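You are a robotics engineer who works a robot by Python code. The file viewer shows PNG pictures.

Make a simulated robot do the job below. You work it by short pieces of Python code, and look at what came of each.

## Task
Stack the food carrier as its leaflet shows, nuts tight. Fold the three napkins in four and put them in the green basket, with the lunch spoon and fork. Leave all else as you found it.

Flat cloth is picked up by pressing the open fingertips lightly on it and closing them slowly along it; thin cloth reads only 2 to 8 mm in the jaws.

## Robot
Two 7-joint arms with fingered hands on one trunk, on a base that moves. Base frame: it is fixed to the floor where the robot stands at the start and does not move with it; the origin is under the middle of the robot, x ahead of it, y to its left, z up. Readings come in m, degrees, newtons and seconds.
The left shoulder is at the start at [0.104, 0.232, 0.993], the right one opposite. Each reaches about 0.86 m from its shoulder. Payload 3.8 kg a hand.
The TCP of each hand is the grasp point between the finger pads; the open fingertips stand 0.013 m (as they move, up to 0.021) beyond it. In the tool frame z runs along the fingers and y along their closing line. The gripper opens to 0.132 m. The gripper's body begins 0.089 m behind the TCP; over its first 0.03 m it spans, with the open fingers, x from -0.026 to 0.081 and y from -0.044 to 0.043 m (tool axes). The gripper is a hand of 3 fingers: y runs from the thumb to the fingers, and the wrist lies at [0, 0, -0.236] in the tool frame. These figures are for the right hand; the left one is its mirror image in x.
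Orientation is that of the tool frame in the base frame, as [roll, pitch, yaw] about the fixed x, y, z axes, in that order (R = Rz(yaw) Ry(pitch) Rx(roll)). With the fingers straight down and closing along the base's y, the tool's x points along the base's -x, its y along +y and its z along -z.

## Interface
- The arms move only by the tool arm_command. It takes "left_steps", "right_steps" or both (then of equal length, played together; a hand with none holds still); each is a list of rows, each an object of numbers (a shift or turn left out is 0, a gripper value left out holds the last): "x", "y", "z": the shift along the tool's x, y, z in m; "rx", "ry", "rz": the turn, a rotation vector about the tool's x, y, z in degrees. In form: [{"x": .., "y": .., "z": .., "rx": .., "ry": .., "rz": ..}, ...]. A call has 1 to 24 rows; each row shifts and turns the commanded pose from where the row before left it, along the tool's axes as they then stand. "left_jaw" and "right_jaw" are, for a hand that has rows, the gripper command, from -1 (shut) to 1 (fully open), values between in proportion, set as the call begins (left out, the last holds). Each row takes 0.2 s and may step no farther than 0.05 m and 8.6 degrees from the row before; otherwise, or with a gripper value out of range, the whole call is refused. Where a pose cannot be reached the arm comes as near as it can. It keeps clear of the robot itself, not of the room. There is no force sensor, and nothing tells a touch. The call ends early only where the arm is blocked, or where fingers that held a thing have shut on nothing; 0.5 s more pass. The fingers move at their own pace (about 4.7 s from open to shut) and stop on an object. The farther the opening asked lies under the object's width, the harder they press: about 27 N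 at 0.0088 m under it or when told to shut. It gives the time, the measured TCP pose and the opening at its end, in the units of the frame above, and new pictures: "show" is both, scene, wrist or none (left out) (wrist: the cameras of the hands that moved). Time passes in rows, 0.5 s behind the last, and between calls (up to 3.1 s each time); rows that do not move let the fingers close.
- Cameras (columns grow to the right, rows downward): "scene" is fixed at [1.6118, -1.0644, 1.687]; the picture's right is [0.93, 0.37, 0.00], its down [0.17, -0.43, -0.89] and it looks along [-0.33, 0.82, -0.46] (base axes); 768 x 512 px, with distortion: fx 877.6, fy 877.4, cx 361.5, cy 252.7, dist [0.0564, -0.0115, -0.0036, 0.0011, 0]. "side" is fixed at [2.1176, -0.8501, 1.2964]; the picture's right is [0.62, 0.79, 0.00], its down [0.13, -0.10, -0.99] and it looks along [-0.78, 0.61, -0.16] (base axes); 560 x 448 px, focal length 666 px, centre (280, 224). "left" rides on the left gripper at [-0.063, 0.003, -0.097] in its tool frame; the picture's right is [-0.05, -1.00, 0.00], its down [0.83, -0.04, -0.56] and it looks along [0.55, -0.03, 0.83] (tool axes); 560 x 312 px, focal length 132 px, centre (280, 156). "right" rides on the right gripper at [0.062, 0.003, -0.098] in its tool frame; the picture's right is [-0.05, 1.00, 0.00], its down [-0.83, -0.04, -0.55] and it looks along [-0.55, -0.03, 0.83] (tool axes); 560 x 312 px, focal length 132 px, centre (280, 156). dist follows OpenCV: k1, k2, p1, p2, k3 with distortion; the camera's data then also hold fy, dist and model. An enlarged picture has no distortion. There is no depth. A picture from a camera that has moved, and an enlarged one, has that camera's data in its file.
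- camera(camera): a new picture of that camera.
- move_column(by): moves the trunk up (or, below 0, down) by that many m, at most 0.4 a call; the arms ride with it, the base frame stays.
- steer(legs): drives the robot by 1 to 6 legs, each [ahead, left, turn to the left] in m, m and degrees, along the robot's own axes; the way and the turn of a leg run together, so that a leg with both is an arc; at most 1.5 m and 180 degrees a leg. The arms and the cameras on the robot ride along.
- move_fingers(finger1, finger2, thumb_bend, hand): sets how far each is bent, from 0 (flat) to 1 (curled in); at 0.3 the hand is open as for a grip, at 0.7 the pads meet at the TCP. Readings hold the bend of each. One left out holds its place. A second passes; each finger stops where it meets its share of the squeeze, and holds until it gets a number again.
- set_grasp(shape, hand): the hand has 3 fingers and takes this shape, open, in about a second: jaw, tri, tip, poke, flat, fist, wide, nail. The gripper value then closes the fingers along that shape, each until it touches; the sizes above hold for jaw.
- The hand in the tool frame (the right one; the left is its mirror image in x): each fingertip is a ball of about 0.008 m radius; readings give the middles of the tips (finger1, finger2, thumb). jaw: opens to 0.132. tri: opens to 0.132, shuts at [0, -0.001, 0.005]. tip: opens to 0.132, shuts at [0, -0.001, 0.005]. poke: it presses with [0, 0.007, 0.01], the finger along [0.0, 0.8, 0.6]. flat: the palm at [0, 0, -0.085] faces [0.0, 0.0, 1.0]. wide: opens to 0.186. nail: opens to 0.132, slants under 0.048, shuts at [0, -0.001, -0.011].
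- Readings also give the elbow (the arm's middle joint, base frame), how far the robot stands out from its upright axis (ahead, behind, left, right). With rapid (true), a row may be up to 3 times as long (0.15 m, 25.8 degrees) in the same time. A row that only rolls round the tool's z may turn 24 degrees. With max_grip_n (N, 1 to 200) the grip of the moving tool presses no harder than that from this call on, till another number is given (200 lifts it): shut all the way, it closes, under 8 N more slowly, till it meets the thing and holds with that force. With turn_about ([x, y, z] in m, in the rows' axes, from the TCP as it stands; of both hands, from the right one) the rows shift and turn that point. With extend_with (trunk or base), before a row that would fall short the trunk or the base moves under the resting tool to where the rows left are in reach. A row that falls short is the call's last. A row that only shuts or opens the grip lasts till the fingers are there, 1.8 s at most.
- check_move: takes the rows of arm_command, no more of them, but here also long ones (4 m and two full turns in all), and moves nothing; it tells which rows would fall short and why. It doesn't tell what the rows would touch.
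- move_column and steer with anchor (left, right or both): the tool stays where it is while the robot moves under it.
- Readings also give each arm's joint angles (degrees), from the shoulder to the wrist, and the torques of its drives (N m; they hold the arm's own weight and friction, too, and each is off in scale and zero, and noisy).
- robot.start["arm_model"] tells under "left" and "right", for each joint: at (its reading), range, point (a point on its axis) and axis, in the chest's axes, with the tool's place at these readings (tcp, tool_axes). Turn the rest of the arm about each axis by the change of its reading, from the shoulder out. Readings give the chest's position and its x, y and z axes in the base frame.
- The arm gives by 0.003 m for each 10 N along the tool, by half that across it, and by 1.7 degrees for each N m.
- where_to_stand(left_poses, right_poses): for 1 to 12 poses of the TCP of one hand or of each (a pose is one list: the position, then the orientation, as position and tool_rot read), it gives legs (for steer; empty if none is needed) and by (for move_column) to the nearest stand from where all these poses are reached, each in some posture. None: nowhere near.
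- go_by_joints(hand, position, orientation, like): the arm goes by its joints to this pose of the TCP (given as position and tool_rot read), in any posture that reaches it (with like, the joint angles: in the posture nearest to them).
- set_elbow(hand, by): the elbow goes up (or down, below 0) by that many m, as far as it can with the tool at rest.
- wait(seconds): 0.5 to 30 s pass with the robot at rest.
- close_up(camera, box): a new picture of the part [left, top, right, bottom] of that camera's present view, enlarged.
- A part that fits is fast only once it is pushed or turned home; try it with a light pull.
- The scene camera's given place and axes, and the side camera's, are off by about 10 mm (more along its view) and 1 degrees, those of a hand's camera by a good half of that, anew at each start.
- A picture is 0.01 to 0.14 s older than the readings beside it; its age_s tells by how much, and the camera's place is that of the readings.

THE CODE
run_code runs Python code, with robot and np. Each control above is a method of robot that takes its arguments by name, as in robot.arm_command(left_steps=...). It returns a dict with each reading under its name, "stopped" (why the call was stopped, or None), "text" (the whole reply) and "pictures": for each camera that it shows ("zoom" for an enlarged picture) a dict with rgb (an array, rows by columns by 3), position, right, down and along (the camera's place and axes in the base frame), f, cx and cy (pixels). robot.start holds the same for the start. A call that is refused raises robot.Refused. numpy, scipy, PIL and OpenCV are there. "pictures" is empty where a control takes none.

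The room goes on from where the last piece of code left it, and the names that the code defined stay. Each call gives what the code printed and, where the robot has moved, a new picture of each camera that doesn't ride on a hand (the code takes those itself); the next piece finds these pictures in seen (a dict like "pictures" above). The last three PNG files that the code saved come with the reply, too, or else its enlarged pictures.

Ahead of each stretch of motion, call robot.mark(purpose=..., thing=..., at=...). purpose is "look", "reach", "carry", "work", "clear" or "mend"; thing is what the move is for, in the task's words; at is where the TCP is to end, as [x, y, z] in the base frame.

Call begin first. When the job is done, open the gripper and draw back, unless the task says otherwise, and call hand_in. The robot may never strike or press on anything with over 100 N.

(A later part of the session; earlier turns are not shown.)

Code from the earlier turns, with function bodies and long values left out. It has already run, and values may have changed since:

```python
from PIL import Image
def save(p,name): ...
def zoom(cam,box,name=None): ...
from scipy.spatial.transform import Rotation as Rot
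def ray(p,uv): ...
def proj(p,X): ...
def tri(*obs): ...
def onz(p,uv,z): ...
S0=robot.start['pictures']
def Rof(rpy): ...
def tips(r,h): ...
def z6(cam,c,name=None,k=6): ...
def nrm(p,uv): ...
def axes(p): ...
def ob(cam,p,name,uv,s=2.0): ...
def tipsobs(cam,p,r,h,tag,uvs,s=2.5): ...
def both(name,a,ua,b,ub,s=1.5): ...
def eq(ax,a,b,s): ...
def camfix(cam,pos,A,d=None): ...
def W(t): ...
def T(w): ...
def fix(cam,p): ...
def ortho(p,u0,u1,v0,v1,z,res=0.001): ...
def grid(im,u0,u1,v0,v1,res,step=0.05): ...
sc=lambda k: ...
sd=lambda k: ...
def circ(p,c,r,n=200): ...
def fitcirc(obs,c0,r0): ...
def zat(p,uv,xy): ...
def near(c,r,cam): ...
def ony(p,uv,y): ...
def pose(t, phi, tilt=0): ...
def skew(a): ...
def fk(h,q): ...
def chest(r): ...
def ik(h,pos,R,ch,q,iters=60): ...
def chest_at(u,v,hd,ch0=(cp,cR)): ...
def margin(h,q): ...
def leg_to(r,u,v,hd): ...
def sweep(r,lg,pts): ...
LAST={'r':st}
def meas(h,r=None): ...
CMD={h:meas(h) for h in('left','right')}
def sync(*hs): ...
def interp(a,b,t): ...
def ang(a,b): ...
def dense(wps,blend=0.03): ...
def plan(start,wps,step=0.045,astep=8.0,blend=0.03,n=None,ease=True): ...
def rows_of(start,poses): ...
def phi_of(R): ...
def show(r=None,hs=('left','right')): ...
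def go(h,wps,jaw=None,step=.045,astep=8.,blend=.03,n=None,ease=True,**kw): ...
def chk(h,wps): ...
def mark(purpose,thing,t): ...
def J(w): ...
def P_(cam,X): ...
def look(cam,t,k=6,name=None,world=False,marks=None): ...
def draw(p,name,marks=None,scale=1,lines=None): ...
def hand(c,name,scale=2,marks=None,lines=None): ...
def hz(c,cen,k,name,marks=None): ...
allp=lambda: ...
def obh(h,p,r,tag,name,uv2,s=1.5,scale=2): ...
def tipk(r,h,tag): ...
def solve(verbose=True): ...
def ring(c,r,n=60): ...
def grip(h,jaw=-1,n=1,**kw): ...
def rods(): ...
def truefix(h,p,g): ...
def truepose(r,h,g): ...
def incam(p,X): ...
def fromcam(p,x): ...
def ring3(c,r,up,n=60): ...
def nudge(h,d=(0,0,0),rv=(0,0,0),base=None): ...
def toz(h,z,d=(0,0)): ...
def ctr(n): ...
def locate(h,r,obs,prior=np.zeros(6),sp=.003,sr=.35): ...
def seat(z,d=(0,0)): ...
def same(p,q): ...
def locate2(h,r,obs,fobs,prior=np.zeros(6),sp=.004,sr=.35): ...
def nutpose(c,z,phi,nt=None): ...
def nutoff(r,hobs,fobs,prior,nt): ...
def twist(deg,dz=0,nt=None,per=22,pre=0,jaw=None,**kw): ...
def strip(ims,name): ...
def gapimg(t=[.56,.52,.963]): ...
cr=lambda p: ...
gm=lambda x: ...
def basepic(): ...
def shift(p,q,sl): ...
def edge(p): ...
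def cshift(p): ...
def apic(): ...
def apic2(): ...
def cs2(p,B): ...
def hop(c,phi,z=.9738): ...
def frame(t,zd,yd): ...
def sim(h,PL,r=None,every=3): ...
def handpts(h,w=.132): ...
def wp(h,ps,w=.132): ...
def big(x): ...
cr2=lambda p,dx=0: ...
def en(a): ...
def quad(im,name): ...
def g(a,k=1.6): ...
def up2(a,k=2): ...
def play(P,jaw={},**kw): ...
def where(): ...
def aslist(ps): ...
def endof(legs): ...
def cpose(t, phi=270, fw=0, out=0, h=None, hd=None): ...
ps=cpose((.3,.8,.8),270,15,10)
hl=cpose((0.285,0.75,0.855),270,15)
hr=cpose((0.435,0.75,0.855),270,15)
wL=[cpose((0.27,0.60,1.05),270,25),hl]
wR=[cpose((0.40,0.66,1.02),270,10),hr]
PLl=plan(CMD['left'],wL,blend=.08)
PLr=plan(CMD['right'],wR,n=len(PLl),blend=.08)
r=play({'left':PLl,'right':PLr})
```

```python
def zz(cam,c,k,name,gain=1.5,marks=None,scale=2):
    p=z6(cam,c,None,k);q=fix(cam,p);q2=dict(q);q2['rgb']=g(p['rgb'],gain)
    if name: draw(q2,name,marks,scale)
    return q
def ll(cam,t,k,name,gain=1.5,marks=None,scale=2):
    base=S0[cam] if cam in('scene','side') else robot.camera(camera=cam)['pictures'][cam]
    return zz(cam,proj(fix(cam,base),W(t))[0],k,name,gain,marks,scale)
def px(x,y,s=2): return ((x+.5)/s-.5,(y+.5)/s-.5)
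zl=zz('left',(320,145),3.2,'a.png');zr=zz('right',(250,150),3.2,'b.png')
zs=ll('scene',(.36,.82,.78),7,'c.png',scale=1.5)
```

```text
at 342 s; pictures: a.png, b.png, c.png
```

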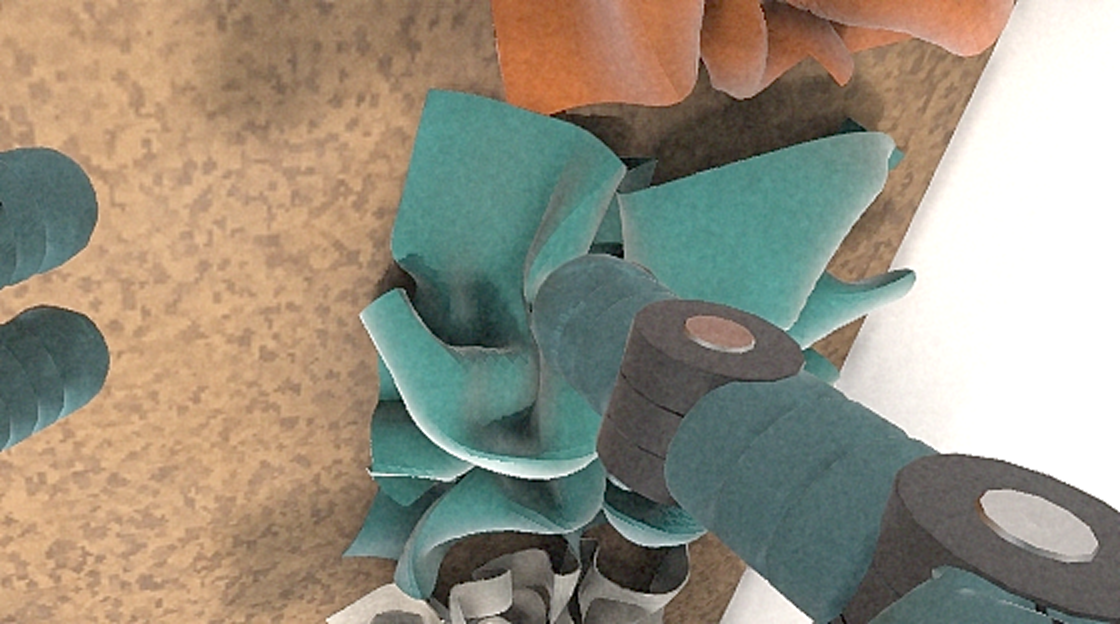

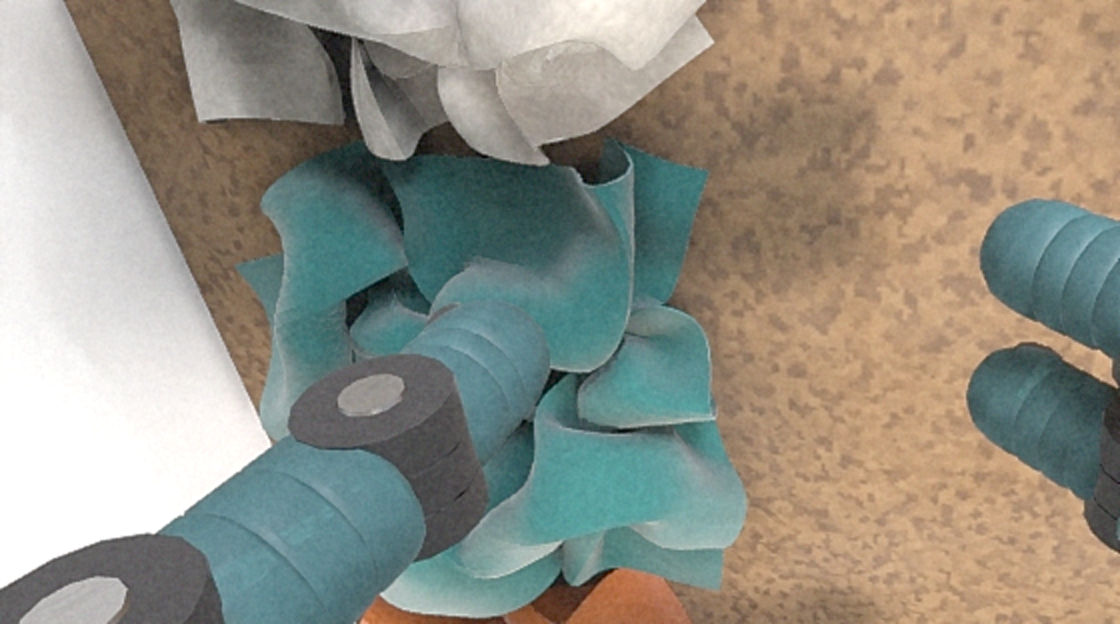

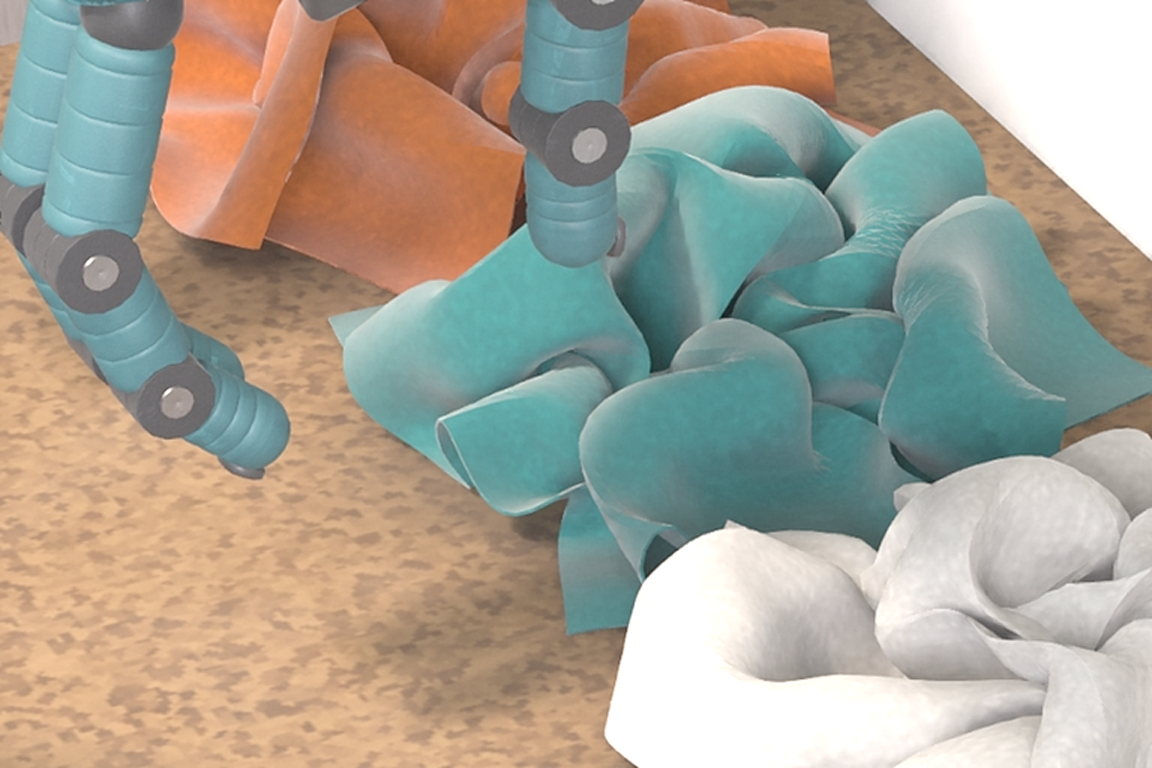

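```python
def t3(*o):
    X,e=tri(*o);print(T(X).round(4),e);return T(X)
FL=t3((zl,px(428,88)),(zr,px(720,590)),(zs,px(329,319,1.5)))
t3((zl,px(428,88)),(zr,px(720,590)))
FR=t3((zl,px(343,556)),(zr,px(708,171)),(zs,px(568,634,1.5)))
t3((zl,px(343,556)),(zr,px(708,171)))
for nm,p,uv in[('FL l',zl,px(428,88)),('FL r',zr,px(720,590)),('FL s',zs,px(329,319,1.5)),('FR l',zl,px(343,556)),('FR r',zr,px(708,171)),('FR s',zs,px(568,634,1.5)),
               ('FLfront',zl,px(392,255)),('FLleft',zl,px(555,115)),('FRright',zr,px(610,140)),('FRfront',zr,px(668,300)),('whiteFL',zr,px(713,42))]:
    print(nm,T(onz(p,uv,.765)).round(4))
print('left ridge');t3((zl,px(625,168)),(zr,px(575,585)))
print('front lobe');t3((zl,px(370,474)),(zr,px(714,417)),(zs,px(440,418,1.5)))
print('right ridge');t3((zr,px(632,165)),(zs,px(648,580,1.5)))
t3((zr,px(632,165)),(zl,px(400,590)))
r=LAST['r']
for h in('left','right'): print(h,T(tips(r,h)).round(4))
ml=list(tips(r,'left'))+list(tips(r,'right'))
ll('scene',(.37,.74,.85),7,'a.png',marks=ml,scale=1.5);ll('side',(.37,.75,.85),8,'b.png',marks=ml)
o=[ortho(p,0.25,0.5,0.74,0.9,0.766,0.0004) for p in(zl,zr)]
Image.fromarray(np.concatenate([grid(g(a,1.5),0.25,0.5,0.74,0.9,0.0004,.02) for a in o],0)).save('c.png')
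```

```text
[0.2745 0.7989 0.7628] [0.0041, 0.0035, 0.0021]
[0.2744 0.7985 0.7651] [0.0035, 0.0035]
[0.4243 0.7905 0.7624] [0.0044, 0.0032, 0.0014]
[0.424  0.7907 0.7636] [0.0037, 0.0037]
FL l [0.2747 0.8024 0.765 ]
FL r [0.276  0.7948 0.765 ]
FL s [0.2827 0.7957 0.765 ]
FR l [0.4237 0.7941 0.765 ]
FR r [0.4252 0.7863 0.765 ]
FR s [0.4305 0.7872 0.765 ]
FLfront [0.3165 0.7985 0.765 ]
FLleft [0.2817 0.8369 0.765 ]
FRright [0.4319 0.8105 0.765 ]
FRfront [0.3884 0.8006 0.765 ]
whiteFL [0.455  0.7826 0.765 ]
left ridge
[0.2876 0.8411 0.7848] [0.0038, 0.0038]
front lobe
[0.3686 0.7864 0.7865] [0.004, 0.0035, 0.0015]
right ridge
[0.4283 0.8045 0.771 ] [0.0014, 0.0014]
[0.4294 0.8056 0.7762] [0.0046, 0.0046]
left [[0.2719 0.7146 0.8408]
 [0.2962 0.7153 0.8397]
 [0.2836 0.7883 0.861 ]]
right [[0.4463 0.7147 0.8395]
 [0.4221 0.7156 0.8405]
 [0.4344 0.7892 0.8611]]
at 342 s; pictures: a.png, b.png, c.png
```

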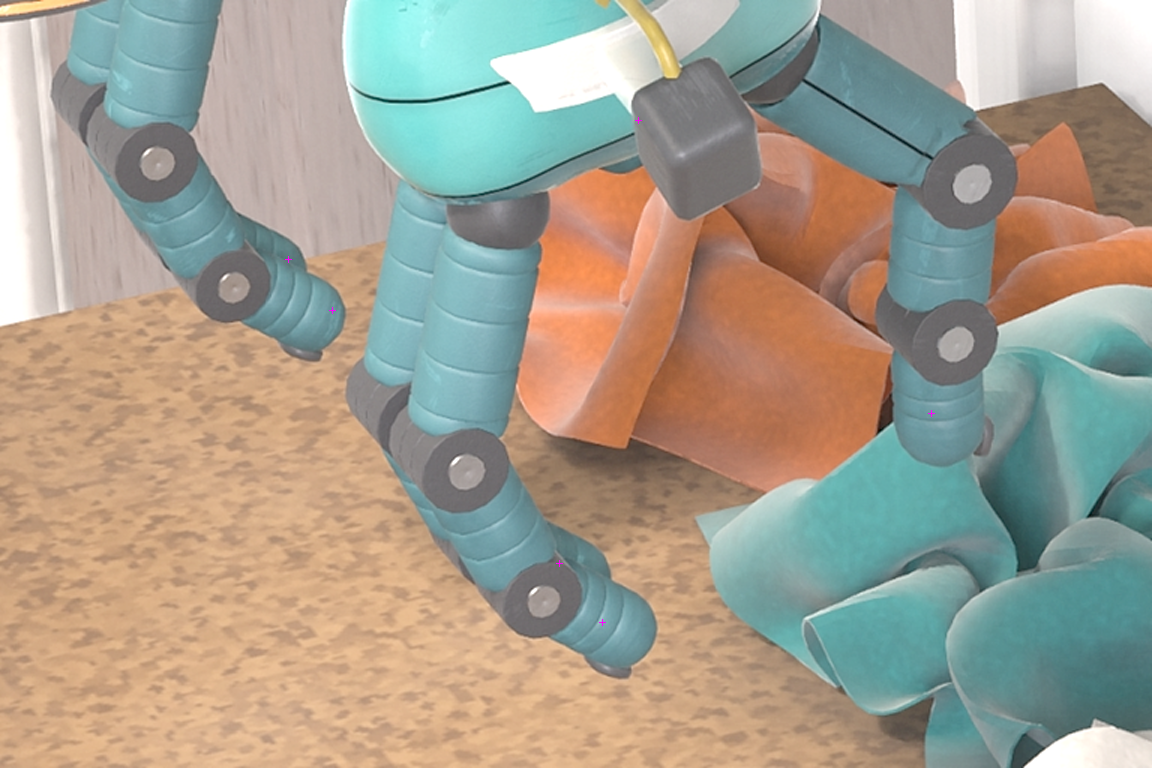

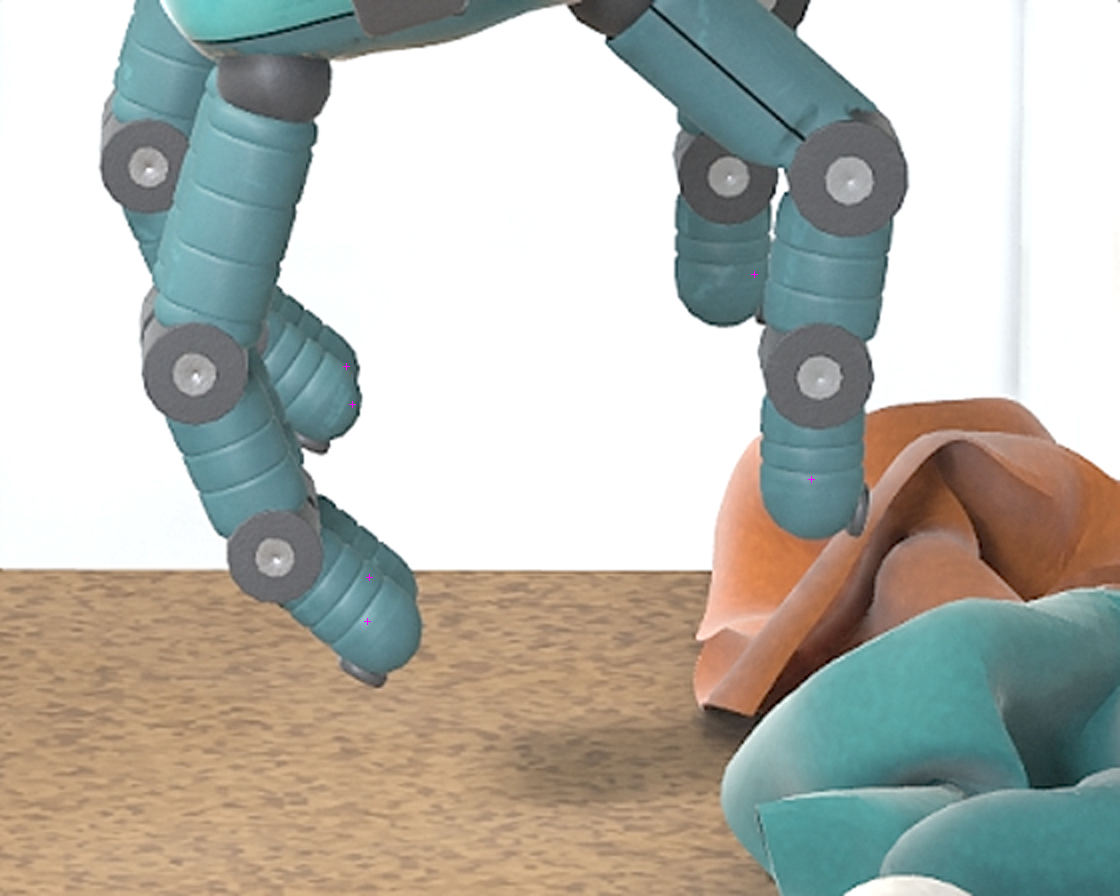

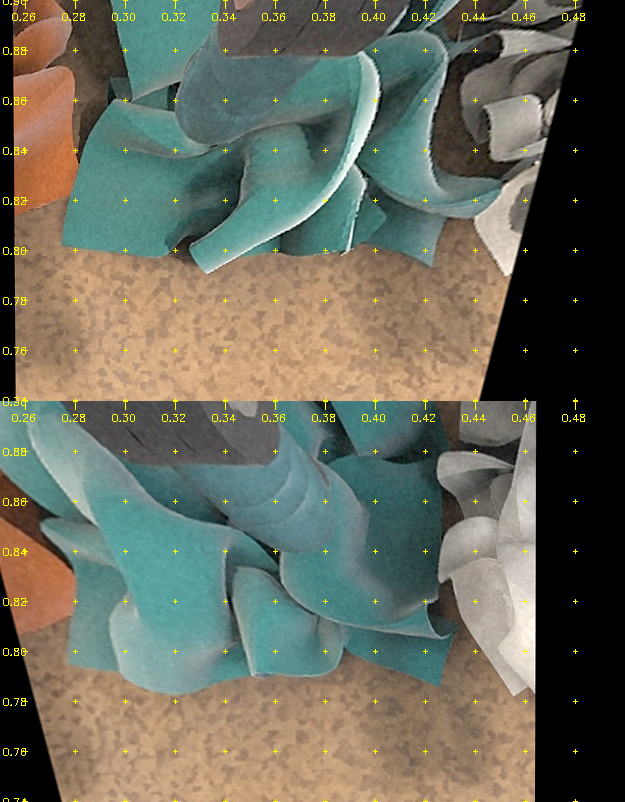

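```python
ps_=ll('scene',(.37,.74,.85),7,None);pd_=ll('side',(.37,.75,.85),8,None)
tl,tr=tips(r,'left'),tips(r,'right')
for nm,a,b,tt in[('R f1',(616,628),(373,627),tr[0]),('R th',(938,420),(813,489),tr[2]),('L f2',(309,313),(315,400),tl[1])]:
    X,e=tri((ps_,px(*a,1.5)),(pd_,px(*b)));print(nm,T(X-tt).round(4),e)
print('lobe1 tip');t3((zl,px(362,315)),(zr,px(745,505)));t3((zl,px(402,290)),(zr,px(660,548)))
# table height in each hand camera's own frame is checked with the corner seen by the fixed cameras
print(T(onz(zs,px(329,319,1.5),.7635)),T(onz(zs,px(568,634,1.5),.7635)))
```

```text
R f1 [0.0045 0.001  0.0003] [0.0003, 0.0003]
R th [ 0.0018  0.0005 -0.0011] [0.0003, 0.0003]
L f2 [ 0.0037 -0.0065  0.002 ] [0.0005, 0.0005]
lobe1 tip
[0.3265 0.7839 0.7756] [0.0037, 0.0037]
[0.317  0.7989 0.7851] [0.0049, 0.0049]
[0.28   0.7967 0.7635] [0.428  0.7882 0.7635]
at 342 s; pictures: 618_zoom.png, 619_zoom.png
```

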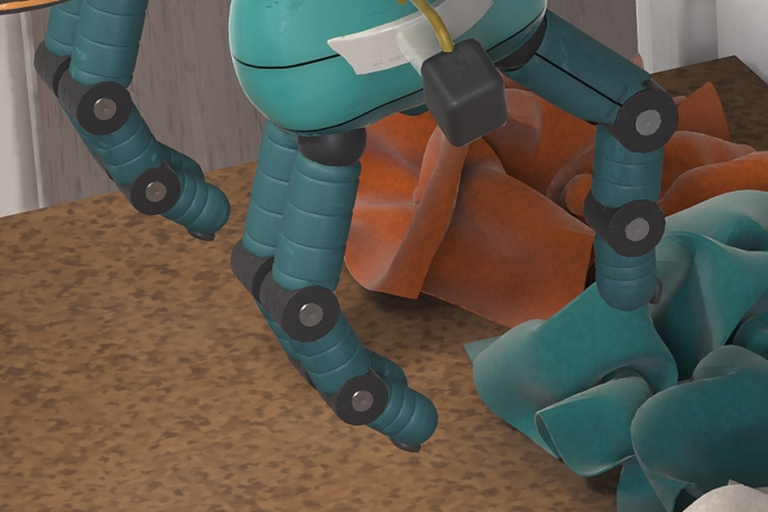

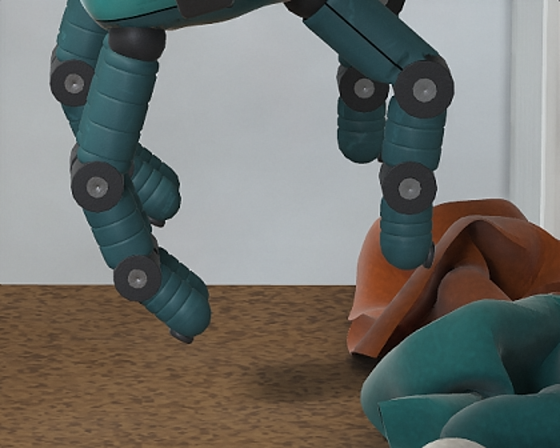

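```python
OFF={'left':np.array([.004,-.006,.0015]),'right':np.array([.003,.001,-.0004])}
def pairpose(h,t,phi,fw,w,out=0):
    p,R=cpose(np.array(t)-OFF[h],phi,fw,out);return p-R@np.array([0,w/2+.008,.005]),R
def both2(wL,wR,jaw={},step=.045,astep=8.,blend=.03,n=None,ease=True,ret=False,pre=0,**kw):
    if n is None: n=max(len(plan(CMD['left'],wL,step,astep,blend,None,ease)),len(plan(CMD['right'],wR,step,astep,blend,None,ease)))
    P={'left':[CMD['left']]*pre+plan(CMD['left'],wL,step,astep,blend,n,ease),'right':[CMD['right']]*pre+plan(CMD['right'],wR,step,astep,blend,n,ease)}
    if ret: return P
    return play(P,jaw,**kw)
def reach_ok(P):
    ok=True
    for h,v in P.items():
        s=max(1,int(np.ceil(len(v)/24)));vv=v[s-1::s]+([v[-1]] if len(v)%s else [])
        t=robot.check_move(**{h+'_steps':rows_of(CMD[h],vv[-24:])})['text']
        if not t.startswith('every row'): ok=False;print(h,t)
    return ok
w=.11
a0={'left':pairpose('left',(.293,.790,.790),265,25,w),'right':pairpose('right',(.410,.784,.788),253,25,w)}
a1={'left':pairpose('left',(.2945,.806,.7785),265,25,w),'right':pairpose('right',(.4145,.7995,.7785),253,25,w)}
P=both2([a0['left']],[a0['right']],n=7,ret=True)
for h in P: P[h]+=plan(a0[h],[a1[h]],n=2)
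for h in P: print(h,wp(h,a1[h],w).round(3)[[0,4,8,12,14]].tolist())
if reach_ok(P):
    mark('reach','teal napkin',T(a1['right'][0]))
    r=play(P,{'left':J(w),'right':J(w)})
    for h in P: print(h,(T(tips(r,h))+OFF[h]).round(4).tolist(),r[h+'_joint torques'])
    zz('left',(235,130),4,'a.png');zz('right',(335,140),4,'b.png');ll('side',(.37,.80,.79),8,'c.png')
```

```text
left [[0.302, 0.811, 0.777], [0.279, 0.813, 0.777], [0.3, 0.925, 0.831], [0.222, 0.832, 0.897], [0.287, 0.767, 1.022]]
right [[0.423, 0.795, 0.779], [0.4, 0.802, 0.779], [0.445, 0.907, 0.833], [0.482, 0.791, 0.899], [0.398, 0.756, 1.024]]
t 344.4 stopped None
  left T [0.2948 0.8674 0.8084] phi 264.8 z [ 0.04   0.421 -0.906] w 0.1085 err [-0.0005  0.0006  0.0002] 0.2 q [ 113.   28. -114.   56.  -82.   44.   50.] elb [0.124 0.552 1.15 ]
  right T [0.4267 0.8508 0.8092] phi 253.1 z [ 0.123  0.398 -0.909] w 0.1088 err [-0.0009 -0.0003 -0.0009] 0.4 q [ 104.   28.  -91.   58.   72.  -65. -103.] elb [0.6   0.554 1.109]
left [[0.2819, 0.8078, 0.7793], [0.3062, 0.8057, 0.7781], [0.3044, 0.9201, 0.8327]] [20.96, 4.95, 4.48, -2.62, -0.23, -0.18, 0.14]
right [[0.425, 0.7957, 0.7788], [0.4021, 0.802, 0.7766], [0.4473, 0.9092, 0.8314]] [23.22, 4.94, 5.21, -0.85, -0.34, 0.17, -0.02]
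at 344 s; pictures: scene, side, a.png, b.png, c.png
```

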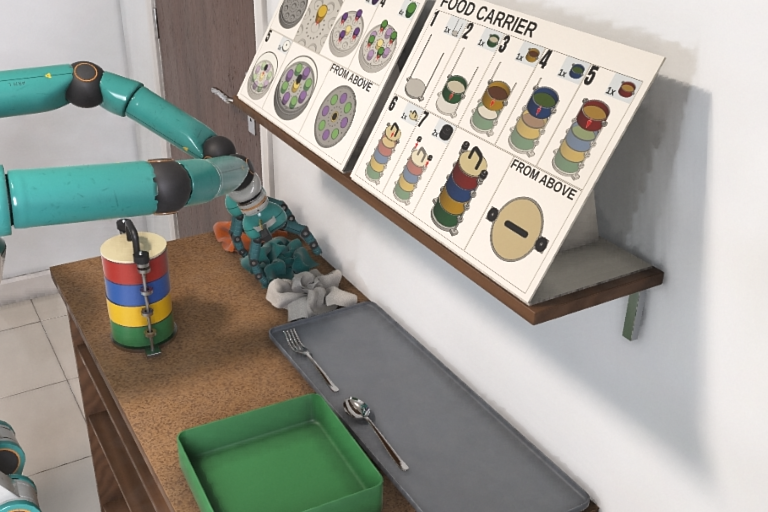

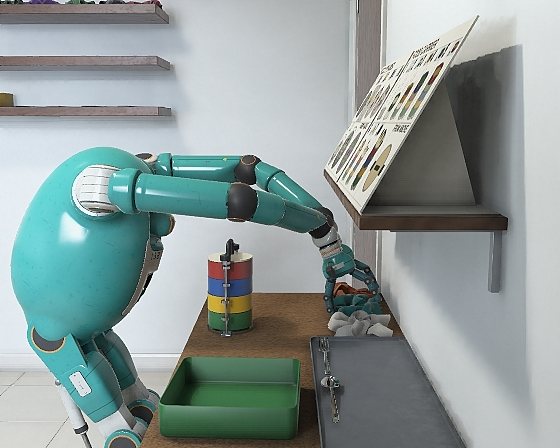

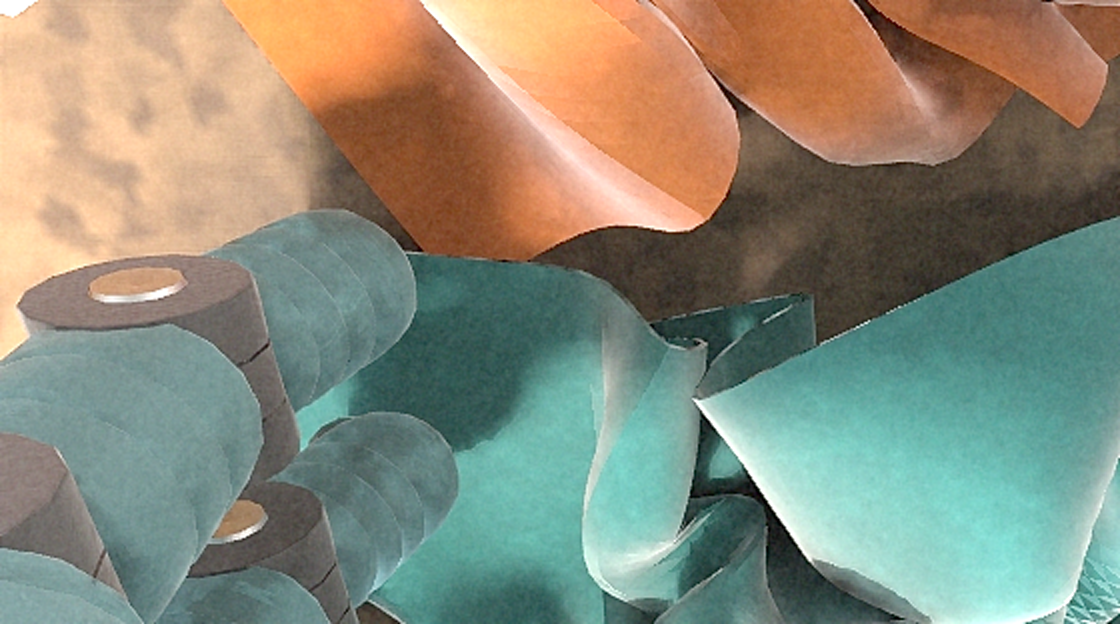

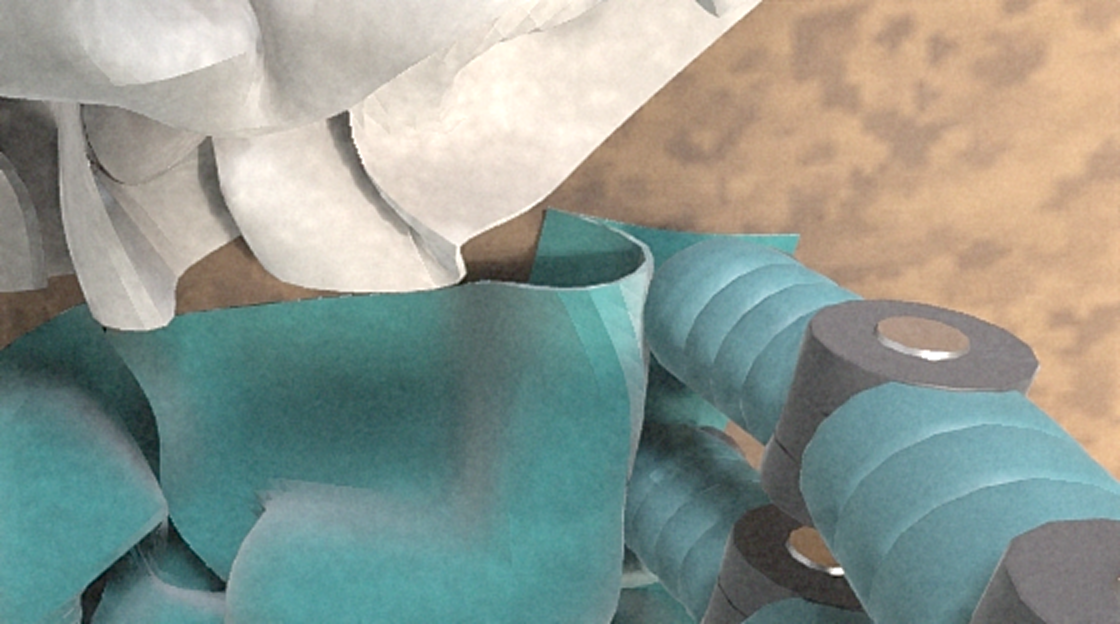

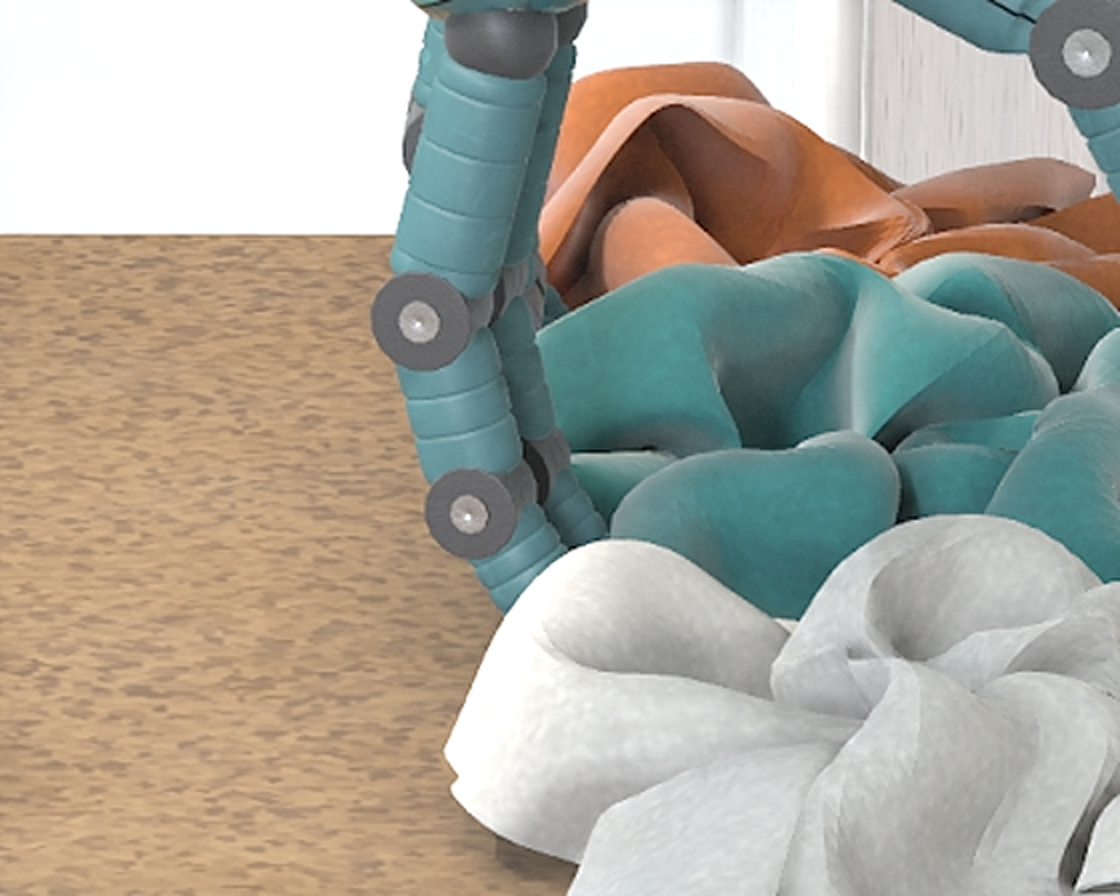

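```python
mark('work','teal napkin',T(CMD['right'][0])+[0,-.05,0])
r=both2([nudge('left',(0,0,-.0043))],[nudge('right',(0,0,-.0035))],n=1)
for h in P: print(h,(T(tips(r,h))+OFF[h]).round(4).tolist(),r[h+'_joint torques'],r[h+'_fingertips'])
zz('left',(235,130),4,'a.png');zz('right',(335,140),4,'b.png')
```

```text
t 345.0 stopped None
  left T [0.2947 0.8673 0.8047] phi 264.8 z [ 0.04   0.421 -0.906] w 0.1085 err [-0.0006  0.0005  0.0008] 0.2 q [ 113.   28. -114.   55.  -83.   43.   50.] elb [0.125 0.551 1.147]
  right T [0.4264 0.8505 0.806 ] phi 253.1 z [ 0.123  0.399 -0.909] w 0.1088 err [-0.0012 -0.0006 -0.0006] 0.3 q [ 104.   28.  -91.   58.   72.  -65. -103.] elb [0.6   0.554 1.107]
left [[0.2818, 0.8077, 0.7756], [0.3062, 0.8056, 0.7744], [0.3043, 0.92, 0.829]] [19.59, 4.31, 4.38, -2.82, -0.15, -0.11, 0.16] [[-0.012, 0.0627, 0.0045], [0.0124, 0.0631, 0.0057], [0.0003, -0.0631, 0.0043]]
right [[0.4247, 0.7954, 0.7755], [0.4019, 0.8017, 0.7733], [0.447, 0.9088, 0.8283]] [23.53, 4.78, 4.99, -1.15, -0.27, 0.15, -0.03] [[0.0118, 0.0626, 0.0044], [-0.0119, 0.064, 0.0061], [0.0002, -0.064, 0.0044]]
at 345 s; pictures: scene, side, a.png, b.png
```

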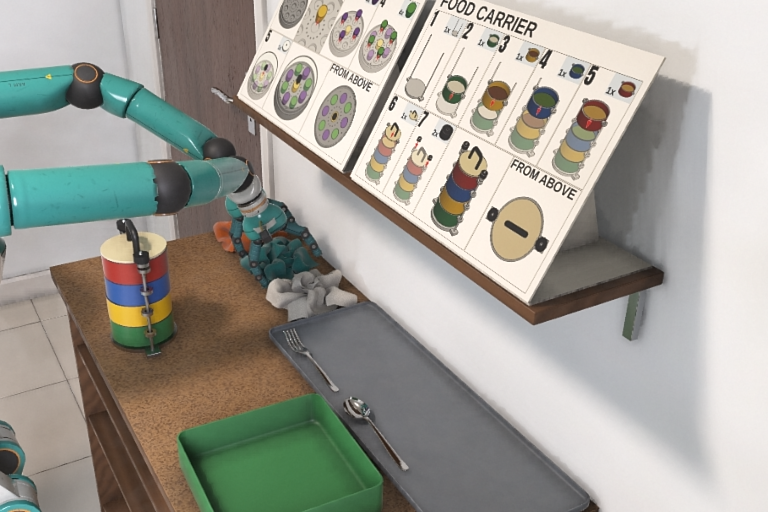

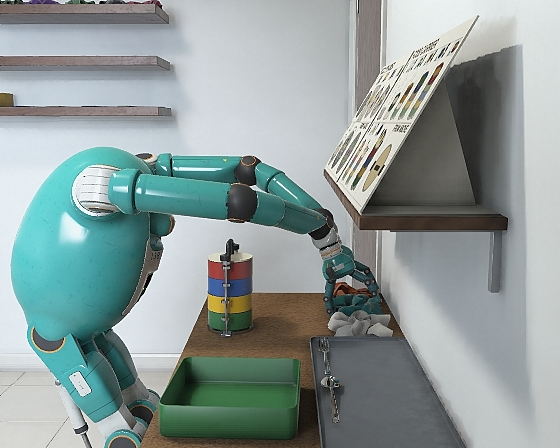

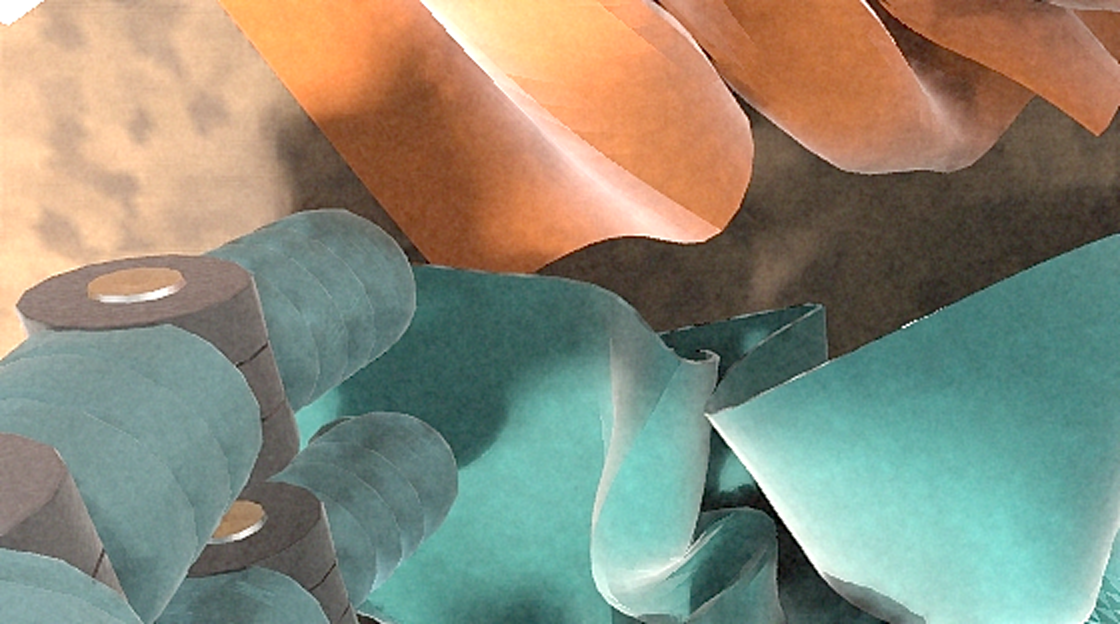

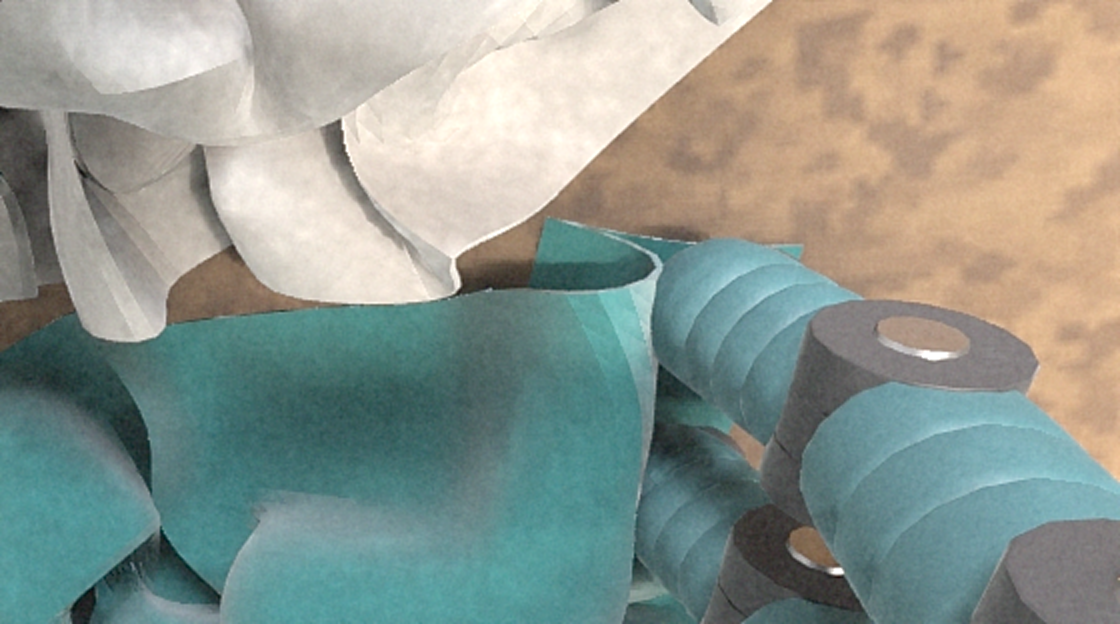

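```python
l1=nudge('left',(0,0,-.0008));r1=nudge('right',(0,0,-.002))
P={'left':[l1]+plan(l1,[nudge('left',(-.002,-.02,0),base=l1)],n=2),'right':[r1]+plan(r1,[nudge('right',(.002,-.02,0),base=r1)],n=2)}
r=play(P)
def tipinfo():
    r=LAST['r']
    for h in('left','right'): print(h,(T(tips(r,h))+OFF[h]).round(4).tolist(),r[h+'_joint torques'],r[h+'_bend'])
tipinfo()
zz('left',(235,130),4,'a.png');zz('right',(335,140),4,'b.png')
```

```text
t 346.1 stopped None
  left T [0.2927 0.8475 0.8038] phi 264.8 z [ 0.04   0.422 -0.906] w 0.1077 err [-0.0006  0.0008  0.0007] 0.2 q [ 115.   30. -116.   64.  -86.   41.   58.] elb [0.113 0.55  1.163]
  right T [0.4282 0.831  0.8042] phi 253.1 z [ 0.123  0.399 -0.909] w 0.1083 err [-0.0013 -0.0001 -0.0004] 0.3 q [104.  31. -92.  65.  70. -66. -98.] elb [0.617 0.553 1.111]
left [[0.2802, 0.7904, 0.7749], [0.3035, 0.7881, 0.7741], [0.3023, 0.9002, 0.8282]] [17.6, 4.24, 4.16, -1.81, 0.36, 0.46, 0.05] [0.38, 0.38, 0.37]
right [[0.4269, 0.7765, 0.7738], [0.404, 0.7846, 0.7741], [0.4488, 0.8893, 0.8265]] [20.12, 3.6, 4.94, -1.02, 0.14, -0.15, -0.15] [0.37, 0.38, 0.37]
at 346 s; pictures: scene, side, a.png, b.png
```

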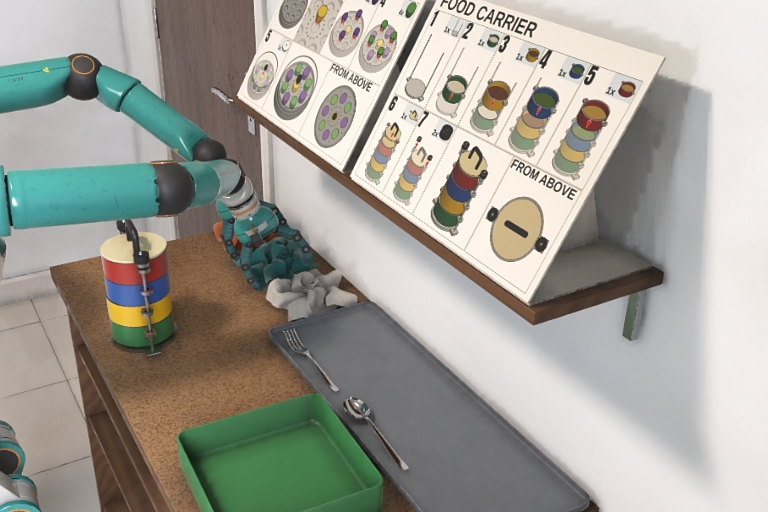

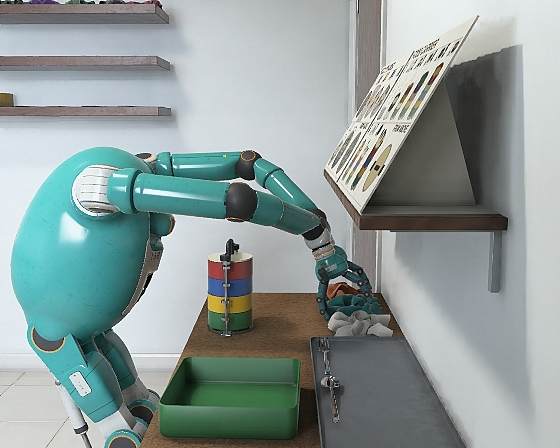

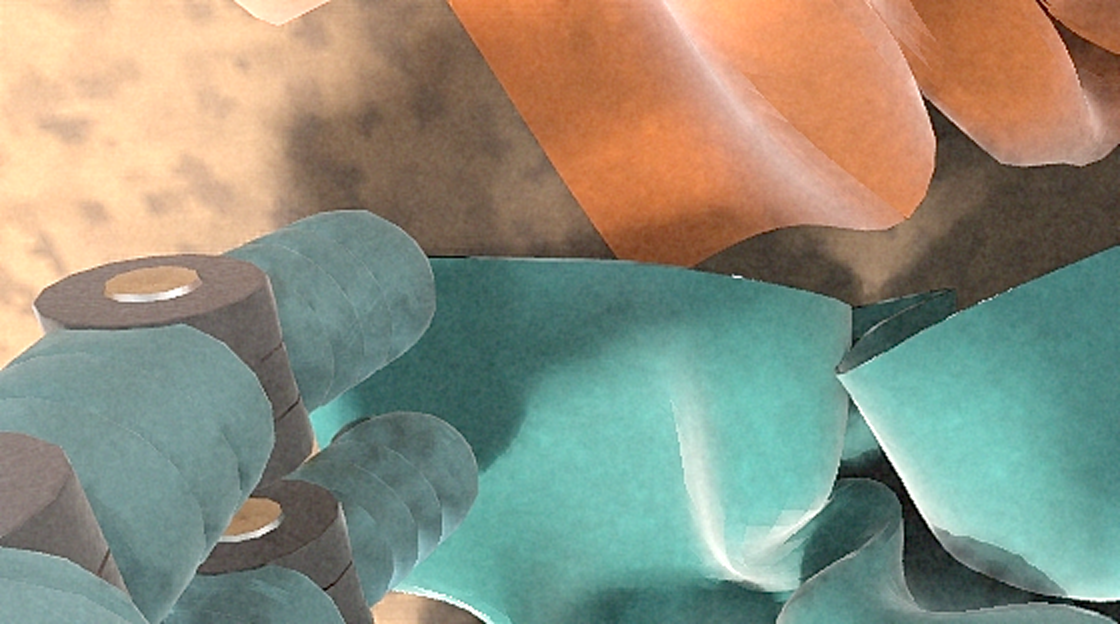

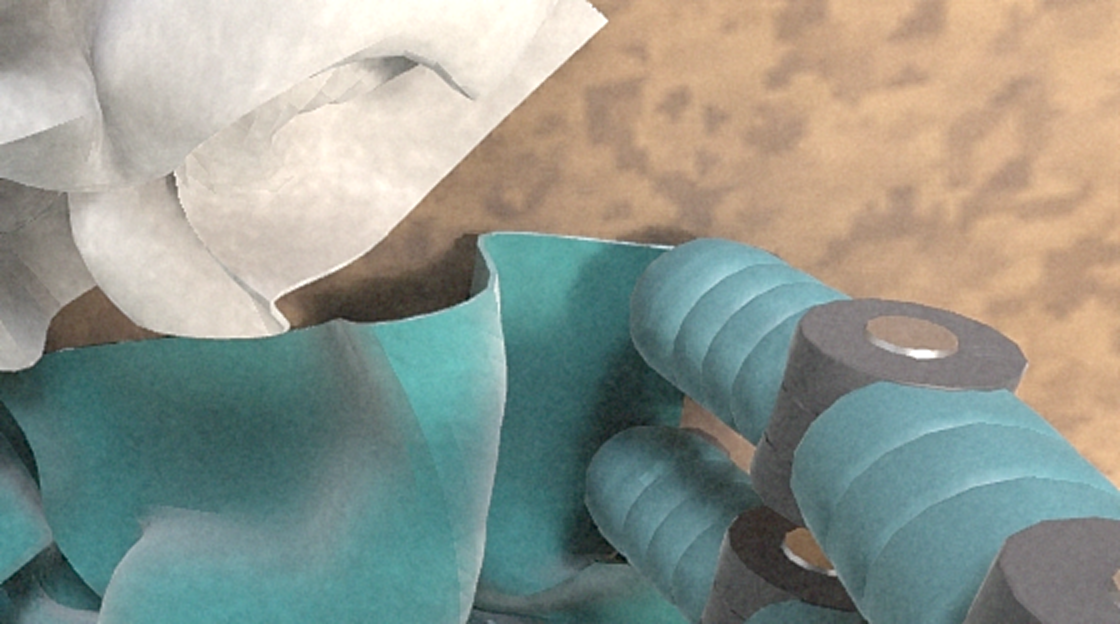

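```python
l1=nudge('left',(0,0,-.0003));r1=nudge('right',(0,0,-.0008))
P={'left':[l1]+plan(l1,[nudge('left',(-.012,-.035,0),base=l1),nudge('left',(-.04,-.065,0),base=l1)],n=7),'right':[r1]+plan(r1,[nudge('right',(.003,-.035,0),base=r1),nudge('right',(.015,-.06,0),base=r1)],n=7)}
r=play(P);tipinfo()
zz('left',(280,156),1.6,'a.png');zz('right',(280,156),1.6,'b.png');ll('scene',(.36,.80,.78),5,'c.png',scale=1.5)
```

```text
t 348.3 stopped None
  left T [0.254  0.7812 0.8039] phi 265.1 z [ 0.041  0.419 -0.907] w 0.1115 err [ 0.0007 -0.0005  0.0011] 0.3 q [ 120.   41. -123.   88. -101.   37.   78.] elb [0.063 0.538 1.207]
  right T [0.4428 0.7702 0.8042] phi 252.9 z [ 0.124  0.399 -0.909] w 0.1096 err [-0.0017 -0.0009  0.0004] 0.3 q [104.  40. -94.  86.  65. -69. -85.] elb [0.661 0.547 1.127]
left [[0.241, 0.7219, 0.7731], [0.2645, 0.72, 0.7731], [0.2632, 0.8351, 0.8294]] [15.47, 4.42, 3.33, -1.71, 0.0, 0.74, -0.09] [0.37, 0.37, 0.36]
right [[0.4409, 0.7142, 0.7738], [0.4181, 0.7208, 0.7718], [0.4636, 0.8285, 0.8265]] [19.43, 4.25, 4.93, -0.63, 0.04, -0.23, -0.15] [0.36, 0.36, 0.36]
at 348 s; pictures: scene, side, a.png, b.png, c.png
```

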